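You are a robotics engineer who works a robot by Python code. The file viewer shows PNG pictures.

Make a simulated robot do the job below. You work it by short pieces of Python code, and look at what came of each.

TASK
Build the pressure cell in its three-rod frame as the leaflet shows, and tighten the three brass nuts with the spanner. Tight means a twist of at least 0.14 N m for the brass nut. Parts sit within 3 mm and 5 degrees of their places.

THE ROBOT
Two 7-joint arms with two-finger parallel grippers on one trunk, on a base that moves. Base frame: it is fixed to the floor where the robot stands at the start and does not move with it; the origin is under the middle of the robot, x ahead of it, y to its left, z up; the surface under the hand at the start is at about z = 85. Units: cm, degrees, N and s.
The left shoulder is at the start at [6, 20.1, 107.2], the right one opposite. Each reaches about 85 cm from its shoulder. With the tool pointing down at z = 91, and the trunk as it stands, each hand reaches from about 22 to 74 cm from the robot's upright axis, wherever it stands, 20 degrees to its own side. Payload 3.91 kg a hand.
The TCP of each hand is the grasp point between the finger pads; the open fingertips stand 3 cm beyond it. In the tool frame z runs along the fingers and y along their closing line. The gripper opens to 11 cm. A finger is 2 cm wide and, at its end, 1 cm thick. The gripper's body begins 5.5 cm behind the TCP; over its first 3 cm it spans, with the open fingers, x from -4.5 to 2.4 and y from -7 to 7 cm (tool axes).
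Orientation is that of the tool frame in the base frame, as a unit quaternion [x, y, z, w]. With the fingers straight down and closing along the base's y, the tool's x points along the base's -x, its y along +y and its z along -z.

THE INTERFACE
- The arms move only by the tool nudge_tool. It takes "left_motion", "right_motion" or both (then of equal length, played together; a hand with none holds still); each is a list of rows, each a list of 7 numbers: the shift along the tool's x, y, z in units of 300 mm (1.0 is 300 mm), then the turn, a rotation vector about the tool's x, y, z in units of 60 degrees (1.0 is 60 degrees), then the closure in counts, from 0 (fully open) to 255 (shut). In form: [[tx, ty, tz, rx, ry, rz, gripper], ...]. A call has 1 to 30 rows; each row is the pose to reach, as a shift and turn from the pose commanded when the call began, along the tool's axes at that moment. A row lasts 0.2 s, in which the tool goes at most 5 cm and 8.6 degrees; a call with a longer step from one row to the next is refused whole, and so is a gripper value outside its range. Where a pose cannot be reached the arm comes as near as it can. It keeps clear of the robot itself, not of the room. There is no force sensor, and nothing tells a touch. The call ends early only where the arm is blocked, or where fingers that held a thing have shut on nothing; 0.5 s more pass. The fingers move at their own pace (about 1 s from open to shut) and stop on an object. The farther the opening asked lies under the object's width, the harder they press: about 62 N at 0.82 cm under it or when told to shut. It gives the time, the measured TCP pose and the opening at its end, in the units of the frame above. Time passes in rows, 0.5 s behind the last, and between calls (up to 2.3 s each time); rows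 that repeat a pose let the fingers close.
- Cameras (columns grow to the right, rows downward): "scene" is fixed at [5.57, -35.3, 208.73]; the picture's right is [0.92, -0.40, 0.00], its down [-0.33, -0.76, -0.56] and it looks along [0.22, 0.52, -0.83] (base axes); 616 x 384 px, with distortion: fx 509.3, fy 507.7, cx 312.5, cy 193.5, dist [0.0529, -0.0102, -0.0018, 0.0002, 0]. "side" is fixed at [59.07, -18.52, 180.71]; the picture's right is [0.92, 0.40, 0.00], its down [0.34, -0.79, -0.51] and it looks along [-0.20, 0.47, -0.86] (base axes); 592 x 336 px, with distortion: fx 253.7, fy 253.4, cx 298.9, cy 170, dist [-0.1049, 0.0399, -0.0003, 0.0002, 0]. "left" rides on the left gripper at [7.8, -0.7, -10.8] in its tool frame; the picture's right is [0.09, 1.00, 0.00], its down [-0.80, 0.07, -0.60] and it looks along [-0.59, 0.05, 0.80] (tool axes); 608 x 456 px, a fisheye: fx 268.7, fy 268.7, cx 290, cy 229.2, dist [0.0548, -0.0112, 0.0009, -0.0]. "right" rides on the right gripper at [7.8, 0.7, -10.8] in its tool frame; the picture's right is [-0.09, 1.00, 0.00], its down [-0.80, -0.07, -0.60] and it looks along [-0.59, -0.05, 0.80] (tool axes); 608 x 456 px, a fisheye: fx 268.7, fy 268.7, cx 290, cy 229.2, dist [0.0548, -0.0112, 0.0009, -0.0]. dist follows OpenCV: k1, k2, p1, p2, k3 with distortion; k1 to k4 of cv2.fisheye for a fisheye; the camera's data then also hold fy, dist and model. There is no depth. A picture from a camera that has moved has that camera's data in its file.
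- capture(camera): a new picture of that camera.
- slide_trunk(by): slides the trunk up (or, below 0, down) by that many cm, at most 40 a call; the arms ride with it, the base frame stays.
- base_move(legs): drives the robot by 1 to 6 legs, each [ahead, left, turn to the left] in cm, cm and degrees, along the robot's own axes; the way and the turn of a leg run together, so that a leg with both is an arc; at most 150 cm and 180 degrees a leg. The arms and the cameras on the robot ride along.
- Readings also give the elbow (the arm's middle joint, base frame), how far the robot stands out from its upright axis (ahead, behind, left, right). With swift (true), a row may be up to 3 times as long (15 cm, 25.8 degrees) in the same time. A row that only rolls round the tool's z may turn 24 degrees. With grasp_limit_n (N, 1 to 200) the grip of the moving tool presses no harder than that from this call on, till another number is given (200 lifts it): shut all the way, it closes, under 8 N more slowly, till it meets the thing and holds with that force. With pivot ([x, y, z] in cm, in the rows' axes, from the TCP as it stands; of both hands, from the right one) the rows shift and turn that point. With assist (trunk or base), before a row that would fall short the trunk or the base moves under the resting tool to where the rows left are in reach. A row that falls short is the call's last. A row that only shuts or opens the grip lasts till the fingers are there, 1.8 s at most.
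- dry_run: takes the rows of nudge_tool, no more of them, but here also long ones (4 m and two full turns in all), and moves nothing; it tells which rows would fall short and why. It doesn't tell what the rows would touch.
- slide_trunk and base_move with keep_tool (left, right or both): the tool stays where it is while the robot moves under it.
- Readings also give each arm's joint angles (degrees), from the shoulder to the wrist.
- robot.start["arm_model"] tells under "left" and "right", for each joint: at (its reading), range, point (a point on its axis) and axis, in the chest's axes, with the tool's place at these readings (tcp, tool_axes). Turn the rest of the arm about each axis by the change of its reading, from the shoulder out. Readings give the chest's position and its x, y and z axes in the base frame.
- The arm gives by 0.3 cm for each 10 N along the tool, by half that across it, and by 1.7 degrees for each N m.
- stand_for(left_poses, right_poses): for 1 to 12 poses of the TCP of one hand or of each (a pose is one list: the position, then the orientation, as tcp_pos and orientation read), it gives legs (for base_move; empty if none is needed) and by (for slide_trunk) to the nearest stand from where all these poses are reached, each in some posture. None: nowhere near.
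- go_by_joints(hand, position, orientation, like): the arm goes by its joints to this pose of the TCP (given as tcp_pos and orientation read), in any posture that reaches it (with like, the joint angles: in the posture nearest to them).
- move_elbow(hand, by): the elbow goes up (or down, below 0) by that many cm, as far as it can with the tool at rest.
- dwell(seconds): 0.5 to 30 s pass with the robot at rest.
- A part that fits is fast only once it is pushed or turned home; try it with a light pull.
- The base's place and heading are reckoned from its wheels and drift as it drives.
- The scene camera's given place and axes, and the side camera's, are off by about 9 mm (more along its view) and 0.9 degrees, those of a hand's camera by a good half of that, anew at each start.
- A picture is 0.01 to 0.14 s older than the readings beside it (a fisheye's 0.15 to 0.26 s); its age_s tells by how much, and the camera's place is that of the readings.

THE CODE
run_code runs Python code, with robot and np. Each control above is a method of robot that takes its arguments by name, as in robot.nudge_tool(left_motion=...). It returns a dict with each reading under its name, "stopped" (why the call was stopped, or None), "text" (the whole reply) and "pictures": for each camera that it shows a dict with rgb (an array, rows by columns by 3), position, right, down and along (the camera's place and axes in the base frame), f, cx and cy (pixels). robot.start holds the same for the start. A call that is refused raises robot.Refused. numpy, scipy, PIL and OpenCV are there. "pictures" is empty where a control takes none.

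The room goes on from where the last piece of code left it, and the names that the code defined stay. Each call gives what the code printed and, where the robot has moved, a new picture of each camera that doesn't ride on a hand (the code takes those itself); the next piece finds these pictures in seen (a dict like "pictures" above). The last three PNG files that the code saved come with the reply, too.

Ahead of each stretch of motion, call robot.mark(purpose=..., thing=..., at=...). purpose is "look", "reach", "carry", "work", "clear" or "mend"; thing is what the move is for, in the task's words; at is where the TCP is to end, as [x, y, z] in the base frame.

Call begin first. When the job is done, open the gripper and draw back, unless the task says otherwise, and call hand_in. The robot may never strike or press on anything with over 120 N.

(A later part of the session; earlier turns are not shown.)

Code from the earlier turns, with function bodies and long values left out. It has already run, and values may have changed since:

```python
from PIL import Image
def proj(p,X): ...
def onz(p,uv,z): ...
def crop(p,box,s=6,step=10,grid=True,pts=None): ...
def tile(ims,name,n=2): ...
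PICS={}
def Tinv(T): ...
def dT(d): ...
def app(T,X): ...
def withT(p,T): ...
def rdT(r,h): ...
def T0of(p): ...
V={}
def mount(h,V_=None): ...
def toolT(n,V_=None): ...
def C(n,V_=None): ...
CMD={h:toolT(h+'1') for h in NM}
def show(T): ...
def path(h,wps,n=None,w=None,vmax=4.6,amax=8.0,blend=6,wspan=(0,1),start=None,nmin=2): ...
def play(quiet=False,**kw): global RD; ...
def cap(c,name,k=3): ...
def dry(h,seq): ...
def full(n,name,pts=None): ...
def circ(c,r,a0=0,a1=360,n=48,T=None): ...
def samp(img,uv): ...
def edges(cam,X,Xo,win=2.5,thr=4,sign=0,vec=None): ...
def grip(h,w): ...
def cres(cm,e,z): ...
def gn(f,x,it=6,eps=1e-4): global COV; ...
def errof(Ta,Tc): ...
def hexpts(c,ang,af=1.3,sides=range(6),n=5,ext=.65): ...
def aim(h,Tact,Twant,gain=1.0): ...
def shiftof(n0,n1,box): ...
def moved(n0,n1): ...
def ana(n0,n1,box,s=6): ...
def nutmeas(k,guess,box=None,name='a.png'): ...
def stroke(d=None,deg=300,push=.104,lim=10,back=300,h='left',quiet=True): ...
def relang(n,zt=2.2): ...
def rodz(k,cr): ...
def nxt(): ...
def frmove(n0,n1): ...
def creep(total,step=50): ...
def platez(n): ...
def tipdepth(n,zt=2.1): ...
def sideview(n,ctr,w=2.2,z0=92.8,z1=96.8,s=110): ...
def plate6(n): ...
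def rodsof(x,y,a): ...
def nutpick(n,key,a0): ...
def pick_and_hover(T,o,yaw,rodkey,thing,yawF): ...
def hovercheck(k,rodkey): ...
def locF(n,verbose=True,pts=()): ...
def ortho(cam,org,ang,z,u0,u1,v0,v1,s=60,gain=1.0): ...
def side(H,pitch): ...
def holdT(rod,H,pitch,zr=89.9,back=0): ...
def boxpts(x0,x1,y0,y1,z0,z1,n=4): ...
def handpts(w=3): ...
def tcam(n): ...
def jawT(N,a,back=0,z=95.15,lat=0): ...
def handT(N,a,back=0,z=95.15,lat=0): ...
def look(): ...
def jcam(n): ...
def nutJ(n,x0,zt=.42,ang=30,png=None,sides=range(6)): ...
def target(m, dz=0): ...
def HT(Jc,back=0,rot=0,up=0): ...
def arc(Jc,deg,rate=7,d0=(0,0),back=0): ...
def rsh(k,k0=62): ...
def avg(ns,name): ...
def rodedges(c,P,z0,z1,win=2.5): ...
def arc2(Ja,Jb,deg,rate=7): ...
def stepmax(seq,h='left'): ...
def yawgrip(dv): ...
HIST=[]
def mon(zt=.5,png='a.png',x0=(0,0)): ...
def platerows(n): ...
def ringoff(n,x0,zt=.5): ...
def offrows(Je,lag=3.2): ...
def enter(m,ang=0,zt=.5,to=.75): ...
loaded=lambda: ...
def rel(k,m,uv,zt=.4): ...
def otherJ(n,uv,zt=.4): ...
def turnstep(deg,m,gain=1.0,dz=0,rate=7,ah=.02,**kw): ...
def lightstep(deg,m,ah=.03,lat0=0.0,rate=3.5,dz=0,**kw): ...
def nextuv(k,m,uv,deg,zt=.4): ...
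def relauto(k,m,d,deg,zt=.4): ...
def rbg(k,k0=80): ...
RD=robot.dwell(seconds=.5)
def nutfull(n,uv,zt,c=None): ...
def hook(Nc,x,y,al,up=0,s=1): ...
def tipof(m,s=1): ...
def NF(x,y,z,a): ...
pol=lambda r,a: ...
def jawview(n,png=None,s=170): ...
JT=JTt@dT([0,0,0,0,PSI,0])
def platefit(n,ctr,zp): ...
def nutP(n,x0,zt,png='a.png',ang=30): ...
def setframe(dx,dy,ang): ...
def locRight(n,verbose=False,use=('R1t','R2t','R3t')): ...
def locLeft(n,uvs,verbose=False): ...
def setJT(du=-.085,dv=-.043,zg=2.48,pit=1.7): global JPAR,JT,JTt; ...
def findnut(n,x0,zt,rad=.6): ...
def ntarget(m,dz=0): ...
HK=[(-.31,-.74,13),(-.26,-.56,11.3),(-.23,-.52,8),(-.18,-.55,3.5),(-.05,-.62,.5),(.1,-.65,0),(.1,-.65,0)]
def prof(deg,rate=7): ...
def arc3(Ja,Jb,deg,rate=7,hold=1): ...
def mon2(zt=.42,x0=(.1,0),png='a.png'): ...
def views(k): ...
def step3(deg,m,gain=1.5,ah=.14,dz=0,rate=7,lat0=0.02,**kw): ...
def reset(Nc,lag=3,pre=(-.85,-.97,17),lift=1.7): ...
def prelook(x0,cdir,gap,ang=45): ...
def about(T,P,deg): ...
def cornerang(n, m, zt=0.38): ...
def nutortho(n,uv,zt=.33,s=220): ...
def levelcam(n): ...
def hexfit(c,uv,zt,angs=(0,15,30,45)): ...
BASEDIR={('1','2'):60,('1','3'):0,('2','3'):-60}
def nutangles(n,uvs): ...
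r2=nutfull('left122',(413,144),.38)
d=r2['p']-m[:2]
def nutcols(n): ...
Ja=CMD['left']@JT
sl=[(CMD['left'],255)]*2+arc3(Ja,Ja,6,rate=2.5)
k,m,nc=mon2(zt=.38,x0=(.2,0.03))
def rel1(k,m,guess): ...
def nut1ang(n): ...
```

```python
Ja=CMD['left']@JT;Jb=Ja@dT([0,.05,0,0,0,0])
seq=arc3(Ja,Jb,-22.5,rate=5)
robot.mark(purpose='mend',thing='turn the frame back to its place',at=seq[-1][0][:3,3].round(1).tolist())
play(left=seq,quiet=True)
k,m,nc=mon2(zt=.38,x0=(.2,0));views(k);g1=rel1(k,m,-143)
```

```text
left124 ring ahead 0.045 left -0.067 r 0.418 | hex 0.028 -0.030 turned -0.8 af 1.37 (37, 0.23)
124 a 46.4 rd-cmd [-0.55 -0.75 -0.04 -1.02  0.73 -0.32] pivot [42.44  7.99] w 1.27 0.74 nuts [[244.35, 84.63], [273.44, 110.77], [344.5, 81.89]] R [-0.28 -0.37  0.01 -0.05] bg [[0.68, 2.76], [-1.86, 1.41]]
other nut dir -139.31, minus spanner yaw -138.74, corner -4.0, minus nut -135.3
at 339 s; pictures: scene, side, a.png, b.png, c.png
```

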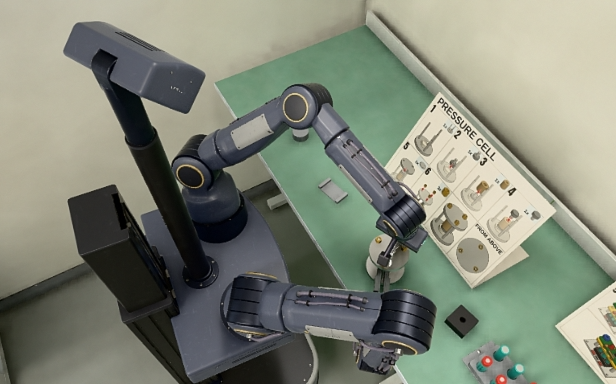

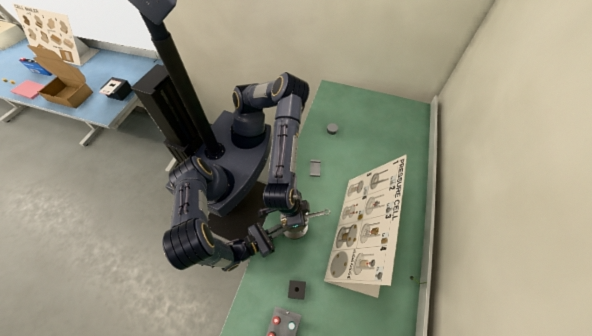

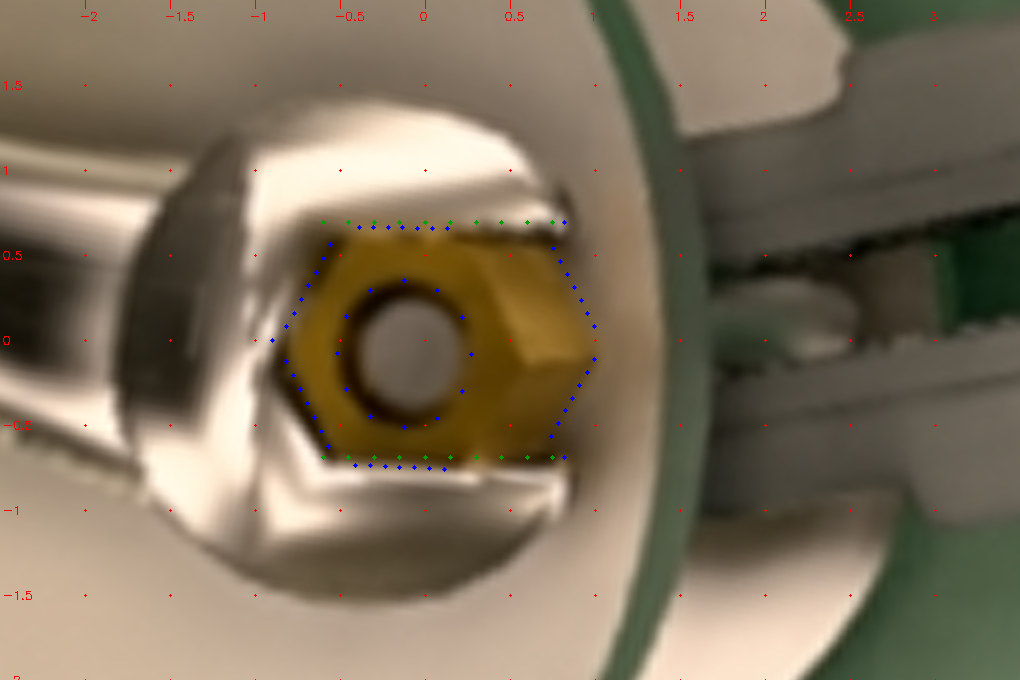

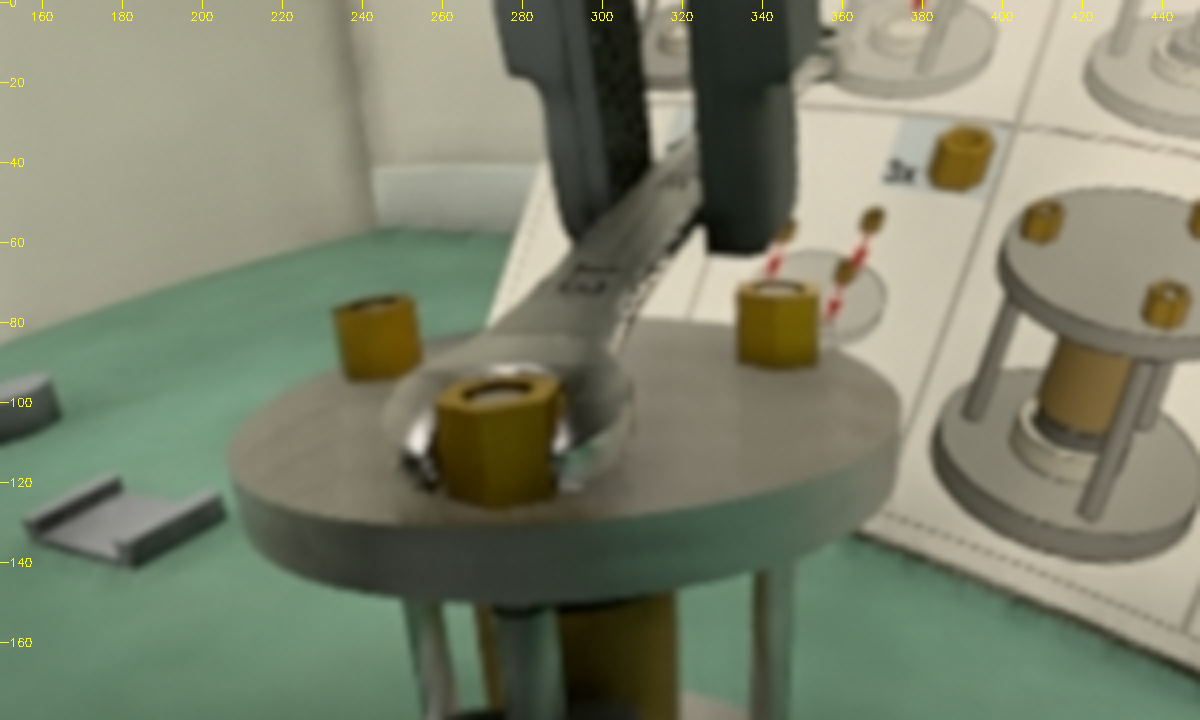

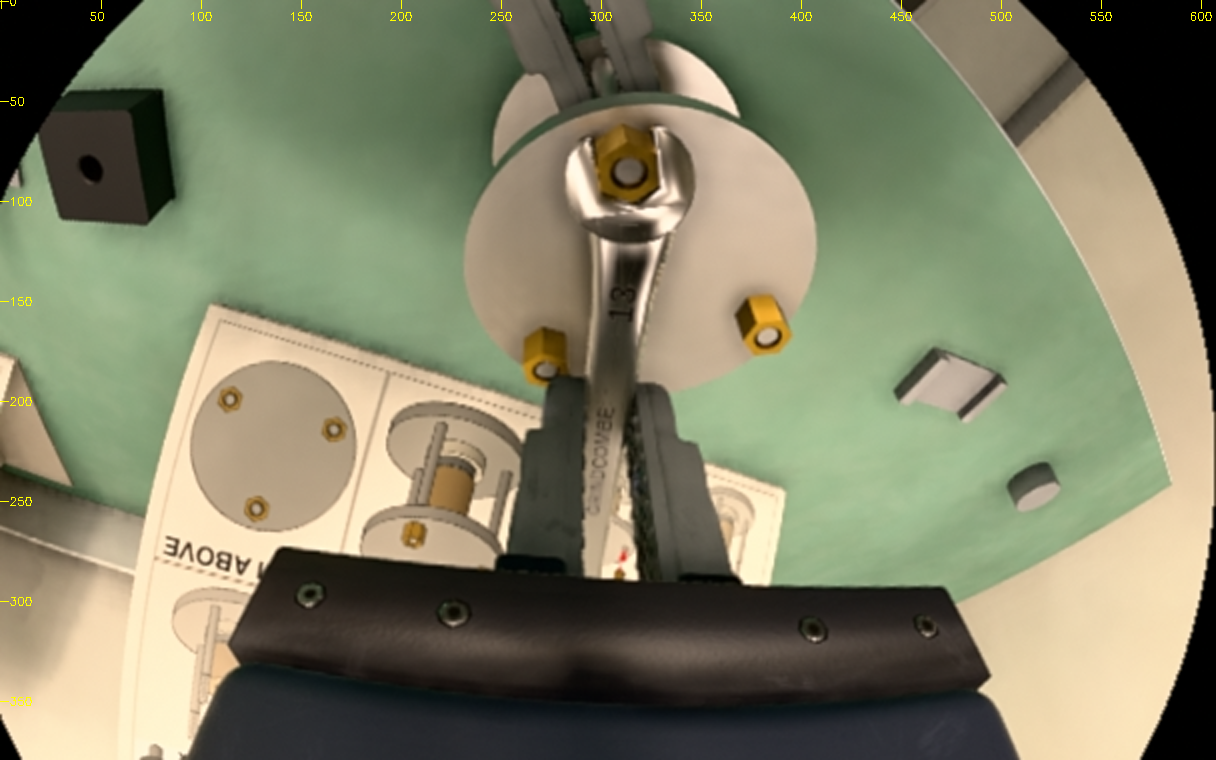

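```python
g1=rel1(k,m,-152)
fa,F=nutangles(f'left{k}',{'1':(314,86),'2':(384,168),'3':(273,186)});print({k_:v[0].round(2) for k_,v in F.items()})
# frame pose in the right hand's own (reading) frame
n=f'right{k}';PICS[n].pop('T0',None);cr=C(n);TRn=toolT(n);print(show(TRn))
nc=nutcols(n)
def fpts(x):
    setframe(*x[:3]);return np.array([np.r_[V['R2t'][:2],94.95+x[3]],np.r_[V['R3t'][:2],94.91+x[3]]])
x=np.array([0,0,-23,0.])
cs=lambda:[(V['TPL'],95,150,dict(vec=(-1,1,0),thr=2)),(V['TPL'],-60,-25,dict(vec=(1,1,1),thr=4)),(V['TPL'],170,280,dict(vec=(-1,-.5,-.5),thr=3)),(V['BP'],110,180,dict(vec=(-1,1,0),thr=2)),(V['BP'],-85,0,dict(vec=(-1,1,0),thr=2))]
x=gn(lambda y:np.r_[(proj(cr,fpts(y))-[nc[0][:2],nc[2][:2]]).ravel(),proj(cr,np.r_[V['R1t'][:2],94.95+y[3]])[0]-[274.8,111.4],y[3]*10],x)
for w in(3,2,1.5):
    fpts(x);dz=np.array([0,0,x[3],0]);E=[edges(cr,circ((z+dz)[:3],z[3],a,b),circ((z+dz)[:3],z[3]+.1,a,b),w,**kw) for z,a,b,kw in cs()]
    def f(y):
        r=list(3*(proj(cr,fpts(y))-[nc[0][:2],nc[2][:2]]).ravel())+list(3*(proj(cr,np.r_[V['R1t'][:2],94.95+y[3]])[0]-[274.8,111.4]))
        for (z,a,b,kw),e in zip(cs(),E):
            if len(e)>1:r+=list(cres(cr,e,z+[0,0,y[3],0]))
        return np.array(r)
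    W=1/np.sqrt(1+(f(x)/1.)**2);x=gn(lambda y:f(y)*W,x)
fpts(x);print(x.round(2),np.median(np.abs(f(x))).round(2),f(x)[:6].round(1)/3)
print('rods in right tool',app(Tinv(TRn),np.array([np.r_[V[k_][:2],89.9+x[3]] for k_ in('R1t','R2t','R3t')])).round(2))
P=np.vstack([circ(V['TPL'][:3],5.02,0,355,72),circ(V['BP'][:3],5.02,0,355,72)]+[[V[k_][:3]*[1,1,0]+[0,0,z] for z in np.arange(86,93,1.)] for k_ in('R1t','R2t','R3t')])+[0,0,x[3]]
Image.fromarray(crop(PICS[n],(180,50,400,270),5,20,pts=proj(cr,P))).save('a.png');XF=x.copy()
p=robot.capture(camera='scene')['pictures']['scene'];q=robot.capture(camera='side')['pictures']['side']
tile([crop(p,(310,170,470,384),4,50),crop(q,(220,160,340,290),6,50)],'b.png')
```

```text
other nut dir -148.62, minus spanner yaw -148.05, corner -4.0, minus nut -144.6
left124 frame 16.7 {'1': (np.float64(57.1), 31, np.float64(0.19)), '2': (np.float64(29.2), 44, np.float64(0.08)), '3': (np.float64(55.9), 39, np.float64(0.14))}
{'1': array([42.01,  7.27]), '2': array([43.5 , 13.64]), '3': array([48.3 ,  9.12])}
[40.69, 5.44, 90.21, -125.19, 31.77, 47.04]
[ -0.16   0.05 -23.12   0.12] 0.25 [-0.1        -0.26666667 -0.06666667 -0.86666667 -0.06666667 -0.8       ]
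rods in right tool [[ 0.11 -0.04  2.18]
 [ 0.95 -2.29  8.29]
 [ 0.81  4.18  7.16]]
at 339 s; pictures: a.png, b.png
```

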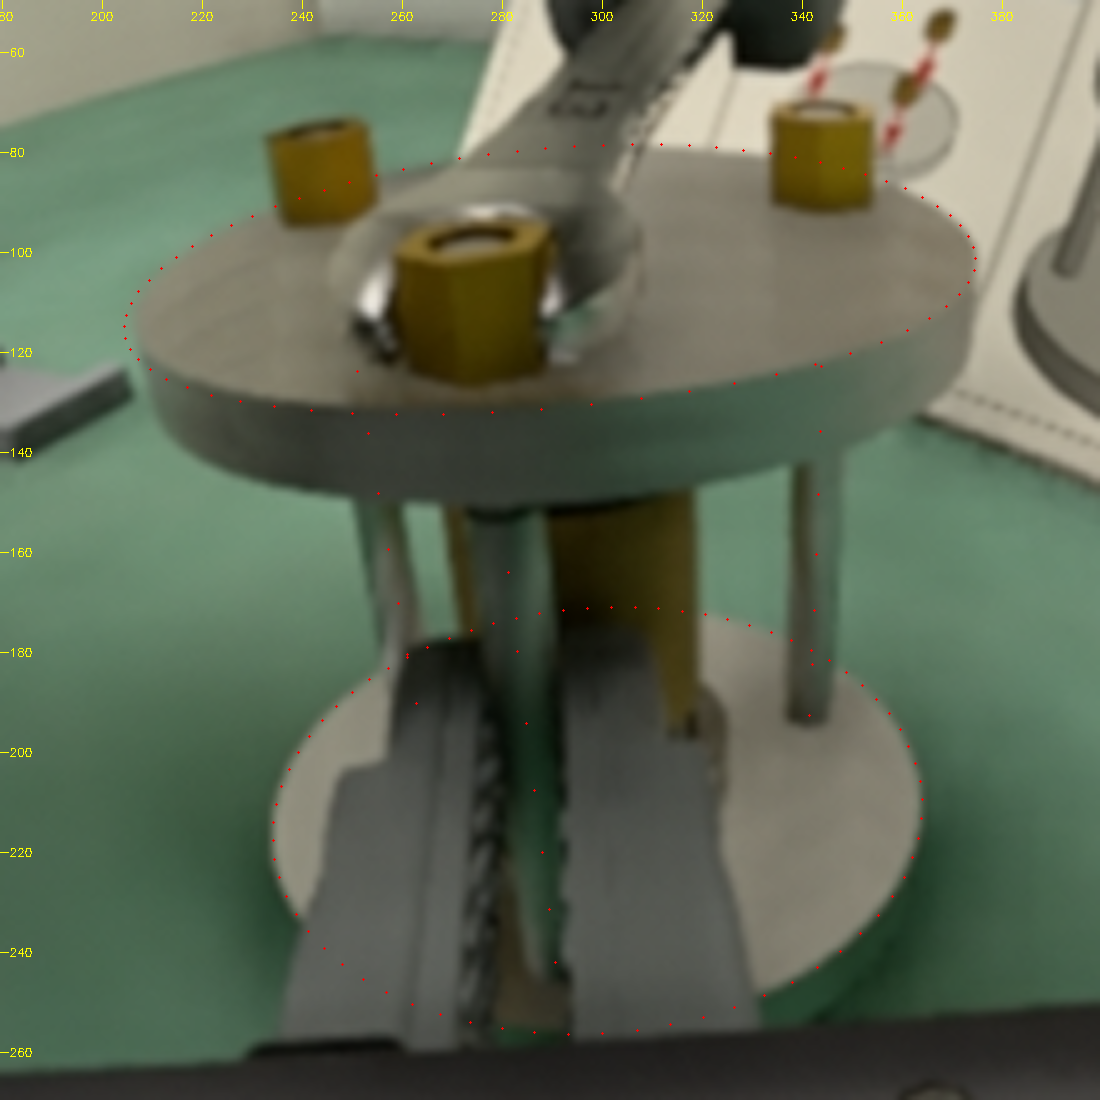

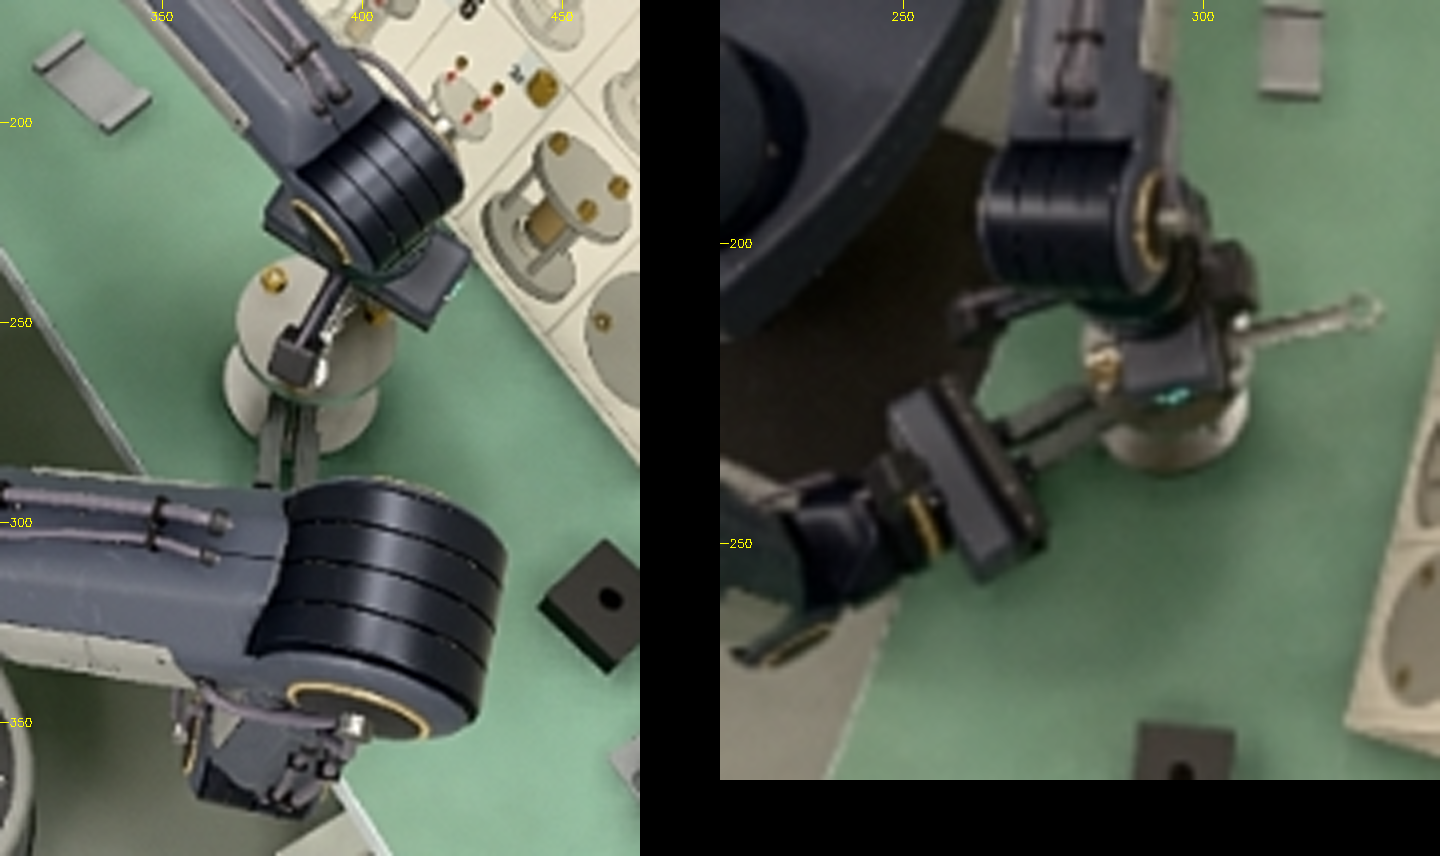

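```python
mid23=(V['R2t']+V['R3t'])/2;hd=np.degrees(np.arctan2(*(mid23-V['R1t'])[[1,0]]));print(mid23,hd)
Tdes=holdT(mid23,hd,8,zr=90.2,back=.35)
print('now',show(TRn),'as holdT',show(holdT(V['R1t'],55.9,8,zr=89.9,back=.18)),'want',show(Tdes))
tr=aim('right',TRn,Tdes);print(show(tr))
rim=np.vstack([circ(V['TPL'][:3]+[0,0,dz],5.02,0,355,72) for dz in(.12,-.88,-8.3)]);q=app(Tinv(Tdes),rim);print('rim nearest z',[q[i*72:(i+1)*72][q[i*72:(i+1)*72,2].argmin()].round(2) for i in range(3)])
print('rods',app(Tinv(Tdes),np.array([np.r_[V[k_][:2],90.2] for k_ in('R1t','R2t','R3t')])).round(2))
print('right cam',(Tdes@mount('right'))[:3,3].round(1),'left cam',[ (HT(NF(42.0,7.3,95.2,a))@mount('left'))[:3,3].round(1).tolist() for a in(70,46,20,0)])
sr=path('right',[tr],n=6);dry('right',sr+[(about(tr,tr[:2,3]-[.1,.1],a),0) for a in(7,14,21)])
```

```text
[45.83043468 11.34637919 95.48      ] 45.93306506511525
now [40.69, 5.44, 90.21, -125.19, 31.77, 47.04] as holdT [40.66, 5.47, 90.2, -124.1, 31.81, 46.98] want [44.21, 9.67, 90.53, -134.07, 39.46, 40.77]
[44.47, 10.03, 90.47, -132.93, 39.42, 40.77]
rim nearest z [array([ 3.29, -0.11, -5.07]), array([ 2.3 , -0.11, -4.93]), array([-5.05, -0.11, -3.9 ])]
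rods [[-0.79 -0.   -3.29]
 [ 0.   -3.29  2.35]
 [ 0.    3.29  2.35]]
right cam [37.8  1.9 99.7] left cam [[40.7, 2.1, 106.9], [38.7, 3.2, 106.9], [37.2, 5.1, 106.9], [36.7, 6.9, 106.9]]
every row is in reach
at 339 s; pictures: scene, side
```

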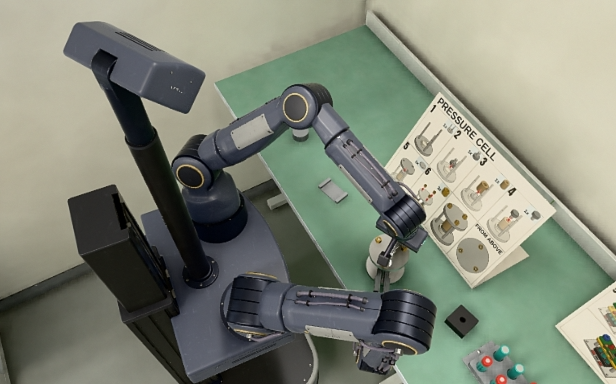

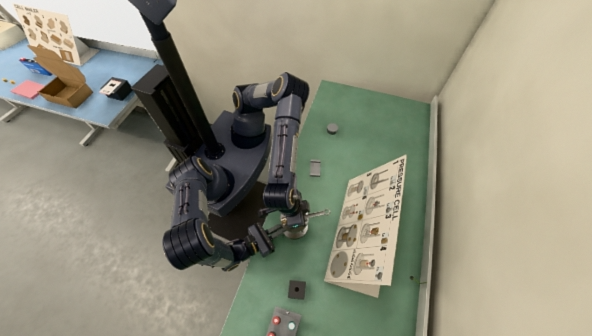

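```python
import inspect
k=look();print(k)
full(f'left{k}','a.png',pts=[]);full(f'right{k}','b.png',pts=[])
cap('side','sideX');Image.fromarray(crop(PICS['sideX'],(200,80,380,220),5,20)).save('c.png')
show(CMD['left']@JT);show(CMD['right']);show(tr)
print(RD['left_width'],RD['right_width'])
print(HK)
```

```text
125
1.27 0.74
[(-0.31, -0.74, 13), (-0.26, -0.56, 11.3), (-0.23, -0.52, 8), (-0.18, -0.55, 3.5), (-0.05, -0.62, 0.5), (0.1, -0.65, 0), (0.1, -0.65, 0)]
at 339 s; pictures: a.png, b.png, c.png
```

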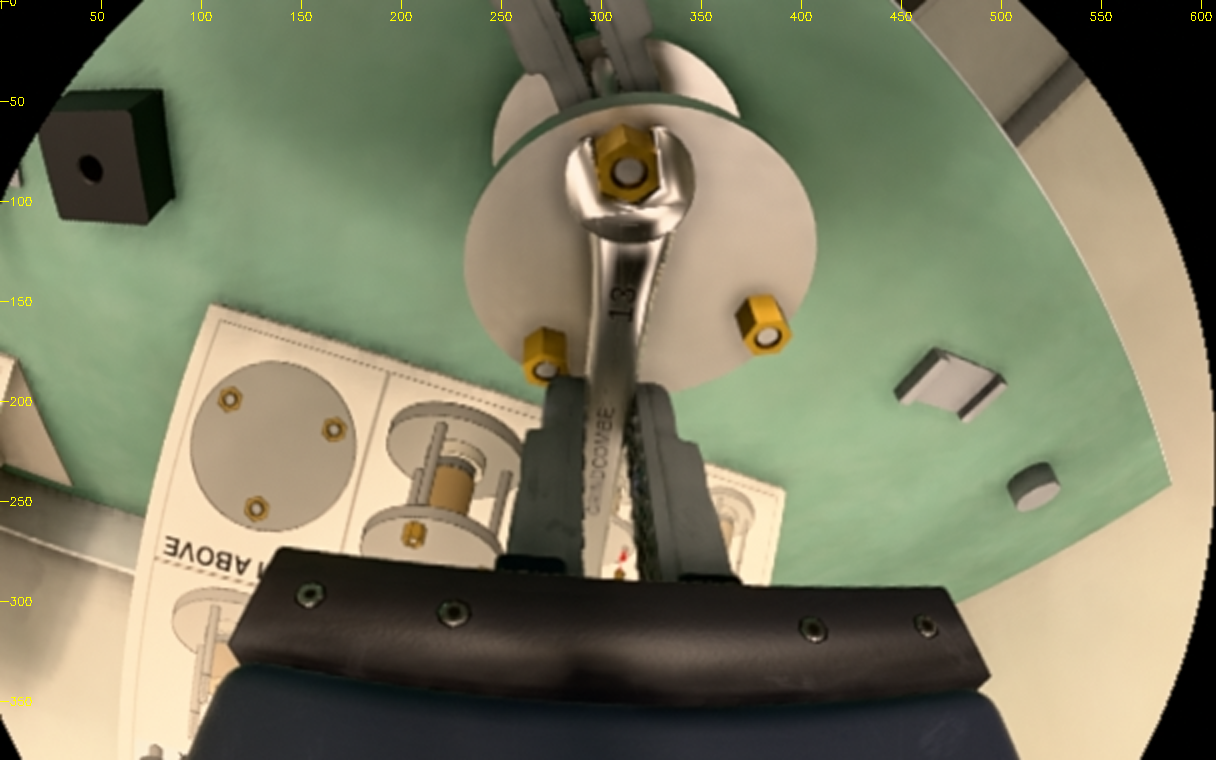

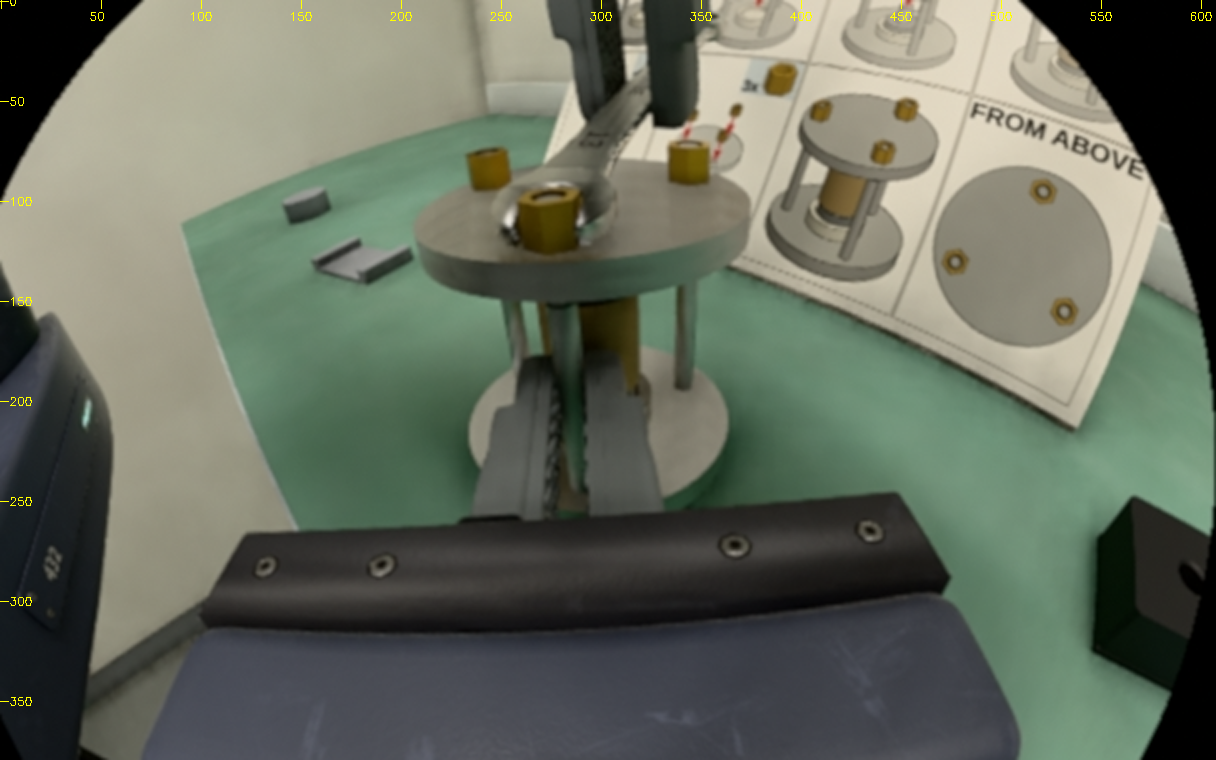

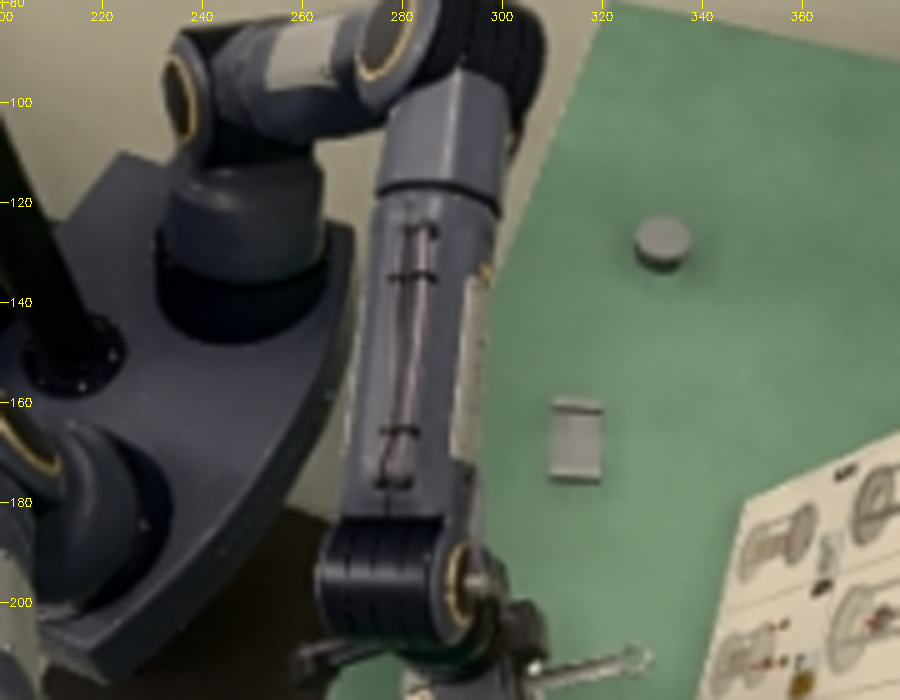

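```python
print(show(CMD['left']@JT),show(CMD['right']),show(tr))
robot.mark(purpose='reach',thing='three-rod frame',at=tr[:3,3].round(1).tolist())
Ja=CMD['left']@JT
l=arc3(Ja,Ja,2.5)
r0=grip('right',9.6)
play(left=l[-1:],right=r0,quiet=True)
print(RD['right_width'])
sr=path('right',[tr],n=6)
play(right=sr+sr[-1:])
k=look();full(f'left{k}','a.png',pts=[]);full(f'right{k}','b.png',pts=[])
```

```text
[42.52, 7.98, 95.35, 46.41, -0.45, -0.15] [40.95, 5.79, 90.15, -124.0, 31.73, 47.04] [44.47, 10.03, 90.47, -132.93, 39.42, 40.77]
9.63
right cmd [44.47, 10.03, 90.47, -132.93, 39.42, 40.77] rd [44.48, 9.72, 90.62, -134.44, 39.45, 40.81] d [ 0.01 -0.31  0.15] w 9.63 q [26.6, 49.9, -7.4, 130.2, 105.6, 73.5, -13.2]
t 343.4 stopped None chest [2.88, 25.6, 107.05]
at 343 s; pictures: scene, side, a.png, b.png
```

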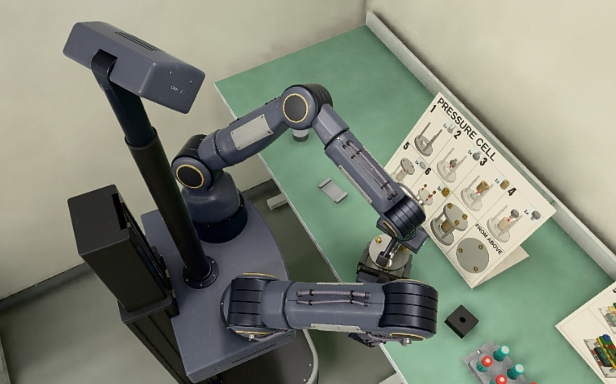

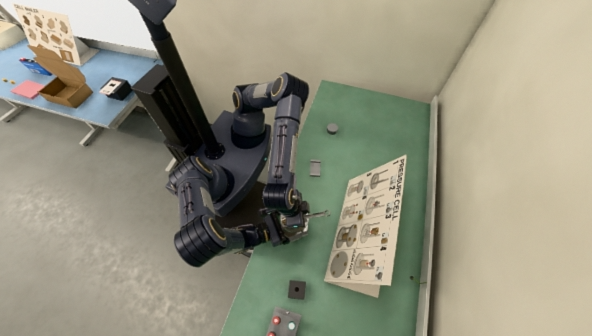

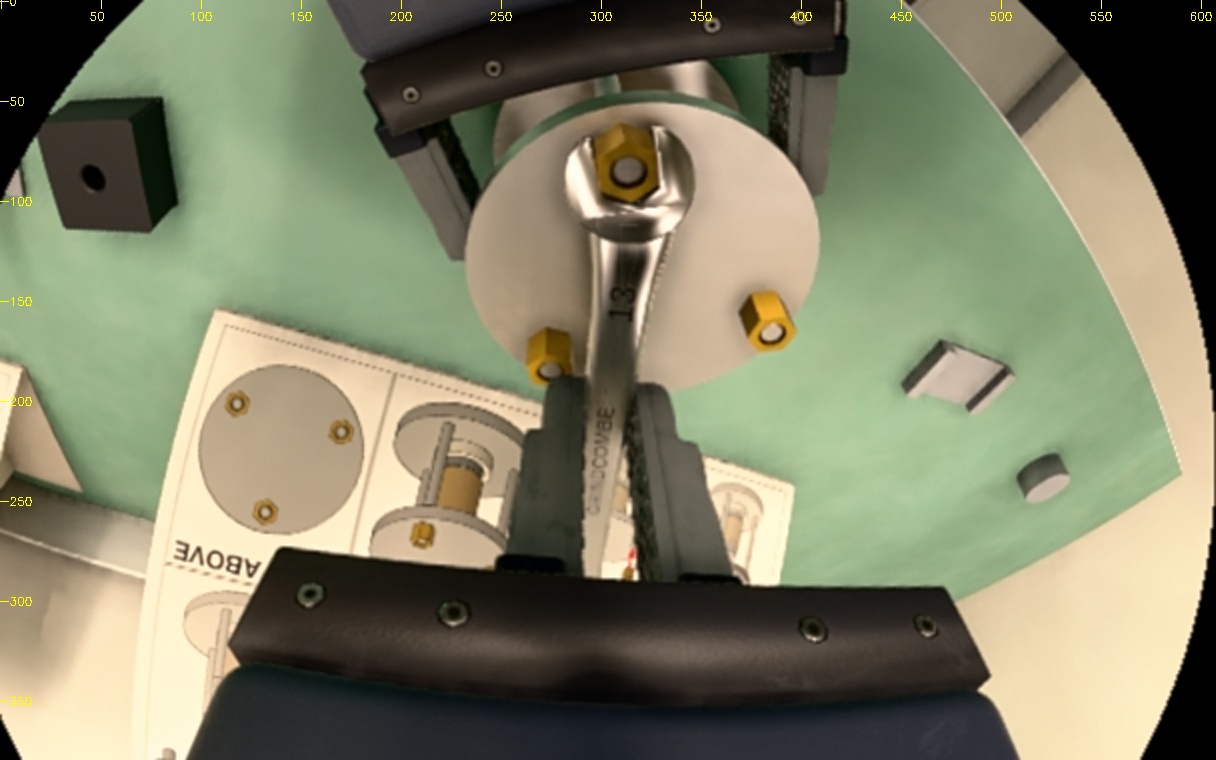

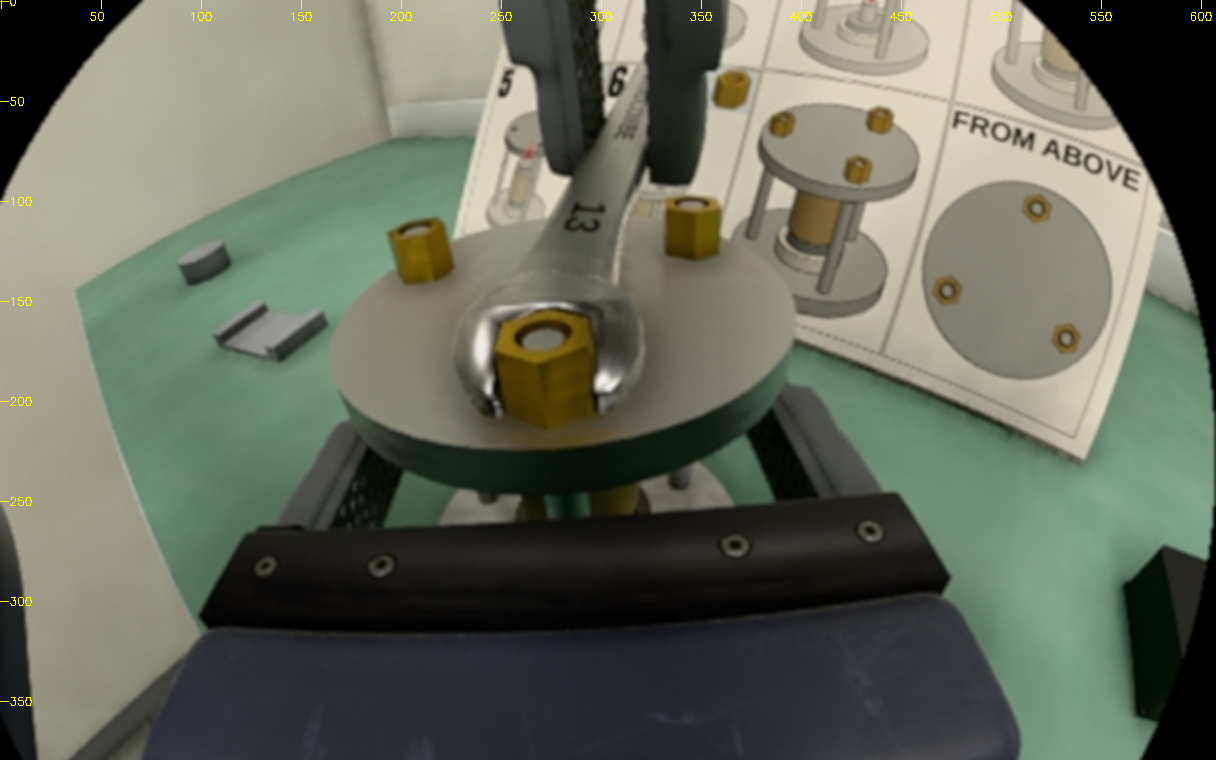

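```python
fa,F=nutangles(f'right{k}',{1:(272,167),2:(208,114),3:(346,102)})
print(F)
c=levelcam(f'right{k}')
Tc=np.eye(4);Tc[:3,0]=c['right'];Tc[:3,1]=c['down'];Tc[:3,2]=c['along'];Tc[:3,3]=c['position']
Tt=Tc@Tinv(mount('right'));print(show(Tt))
for i in F:
    print(i,app(Tinv(Tt),np.r_[F[i][0][:2],90.2]).round(2))
```

```text
right126 frame nan {1: (np.float64(nan), 27, np.float64(0.21)), 2: (np.float64(nan), 44, np.float64(0.35)), 3: (np.float64(nan), 24, np.float64(0.23))}
{1: (array([41.93840307,  9.58160223]), np.float64(17.258042463720727), 27, np.float64(0.21)), 2: (array([42.54535736, 15.06070661]), np.float64(49.203755690751485), 44, np.float64(0.35)), 3: (array([50.31038261, 13.00610608]), np.float64(9.955528839110114), 24, np.float64(0.23))}
[44.35, 11.04, 90.93, -82.41, 38.61, 41.57]
1 [-0.95 -0.94 -2.58]
2 [ 0.2  -4.08  1.8 ]
3 [-0.46  3.    5.54]
at 343 s; pictures: none, as the robot has not moved
```

```python
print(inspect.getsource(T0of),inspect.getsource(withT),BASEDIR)
Tr=rdT(RD,'right')
c=withT(PICS[f'right{k}'],Tr@mount('right'))
for zt in (95.4,95.56,95.7):
    P={i:np.ravel(onz(c,np.array([uv],float),zt)) for i,uv in {1:(272,166.5),2:(208,114),3:(346,101.5)}.items()}
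    print(zt,{i:P[i].round(2) for i in P},[round(np.linalg.norm(P[a]-P[b]),2) for a,b in((1,2),(1,3),(2,3))])
    for i in P: print(i,app(Tinv(Tr),np.r_[P[i][:2],90.2]).round(2))
Image.fromarray(crop(PICS[f'right{k}'],(130,70,440,280),4,20)).save('b.png')
```

```text
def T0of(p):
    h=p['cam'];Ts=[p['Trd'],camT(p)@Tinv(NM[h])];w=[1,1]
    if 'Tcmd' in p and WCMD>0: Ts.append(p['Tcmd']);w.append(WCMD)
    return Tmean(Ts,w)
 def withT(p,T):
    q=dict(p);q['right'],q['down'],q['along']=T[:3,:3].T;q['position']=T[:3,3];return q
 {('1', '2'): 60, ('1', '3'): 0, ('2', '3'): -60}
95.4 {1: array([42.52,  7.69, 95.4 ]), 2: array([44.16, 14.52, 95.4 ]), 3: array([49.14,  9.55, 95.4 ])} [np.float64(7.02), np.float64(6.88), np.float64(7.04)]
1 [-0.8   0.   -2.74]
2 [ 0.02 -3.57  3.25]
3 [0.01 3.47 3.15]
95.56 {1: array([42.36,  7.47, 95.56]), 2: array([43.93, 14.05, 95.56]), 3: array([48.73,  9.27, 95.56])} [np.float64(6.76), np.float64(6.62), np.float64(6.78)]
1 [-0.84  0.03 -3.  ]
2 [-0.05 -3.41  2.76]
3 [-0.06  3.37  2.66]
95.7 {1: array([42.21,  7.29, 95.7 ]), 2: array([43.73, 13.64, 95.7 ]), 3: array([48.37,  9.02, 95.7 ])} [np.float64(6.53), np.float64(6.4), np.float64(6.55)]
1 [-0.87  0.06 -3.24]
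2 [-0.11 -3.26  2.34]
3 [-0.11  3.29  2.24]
at 343 s; pictures: b.png
```

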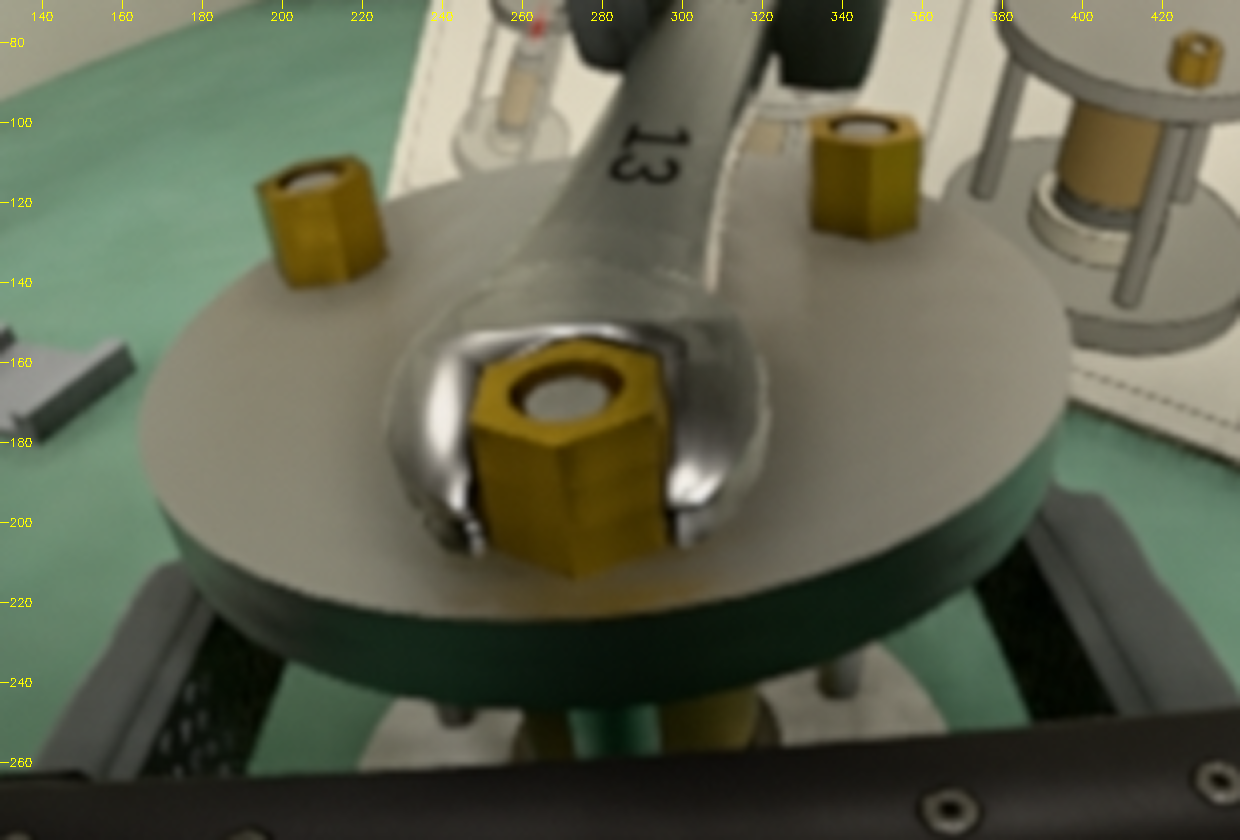

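```python
robot.mark(purpose='reach',thing='three-rod frame',at=tr[:3,3].round(1).tolist())
play(right=[(CMD['right'],255)])
k=look();full(f'left{k}','c.png',pts=[]);Image.fromarray(crop(PICS[f'right{k}'],(130,70,440,280),4,20)).save('b.png')
m=nutP(f'left{k}',findnut(f'left{k}',(.1,0),.38,.3),.38,png='a.png',ang=33)
print(errof(rdT(RD,'left'),CMD['left']).round(2),errof(rdT(RD,'right'),CMD['right']).round(2))
g1=rel1(k,m,g1-2)
```

```text
right cmd [44.47, 10.03, 90.47, -132.93, 39.42, 40.77] rd [44.17, 9.77, 90.62, -135.16, 39.36, 40.89] d [-0.3  -0.26  0.15] w 7.32 q [26.6, 49.8, -7.5, 130.3, 105.5, 73.4, -13.0]
t 344.6 stopped None chest [2.86, 25.59, 107.05]
left127 ring ahead 0.067 left -0.054 r 0.421 | hex 0.056 -0.025 turned -1.8 af 1.36 (32, 0.18)
[-0.6  -0.89 -0.17 -0.16  0.96  0.09] [-0.3  -0.26  0.15  0.08 -0.02  0.45]
other nut dir -147.23, minus spanner yaw -146.77, corner -2.0, minus nut -145.2
at 345 s; pictures: scene, side, c.png, b.png, a.png
```

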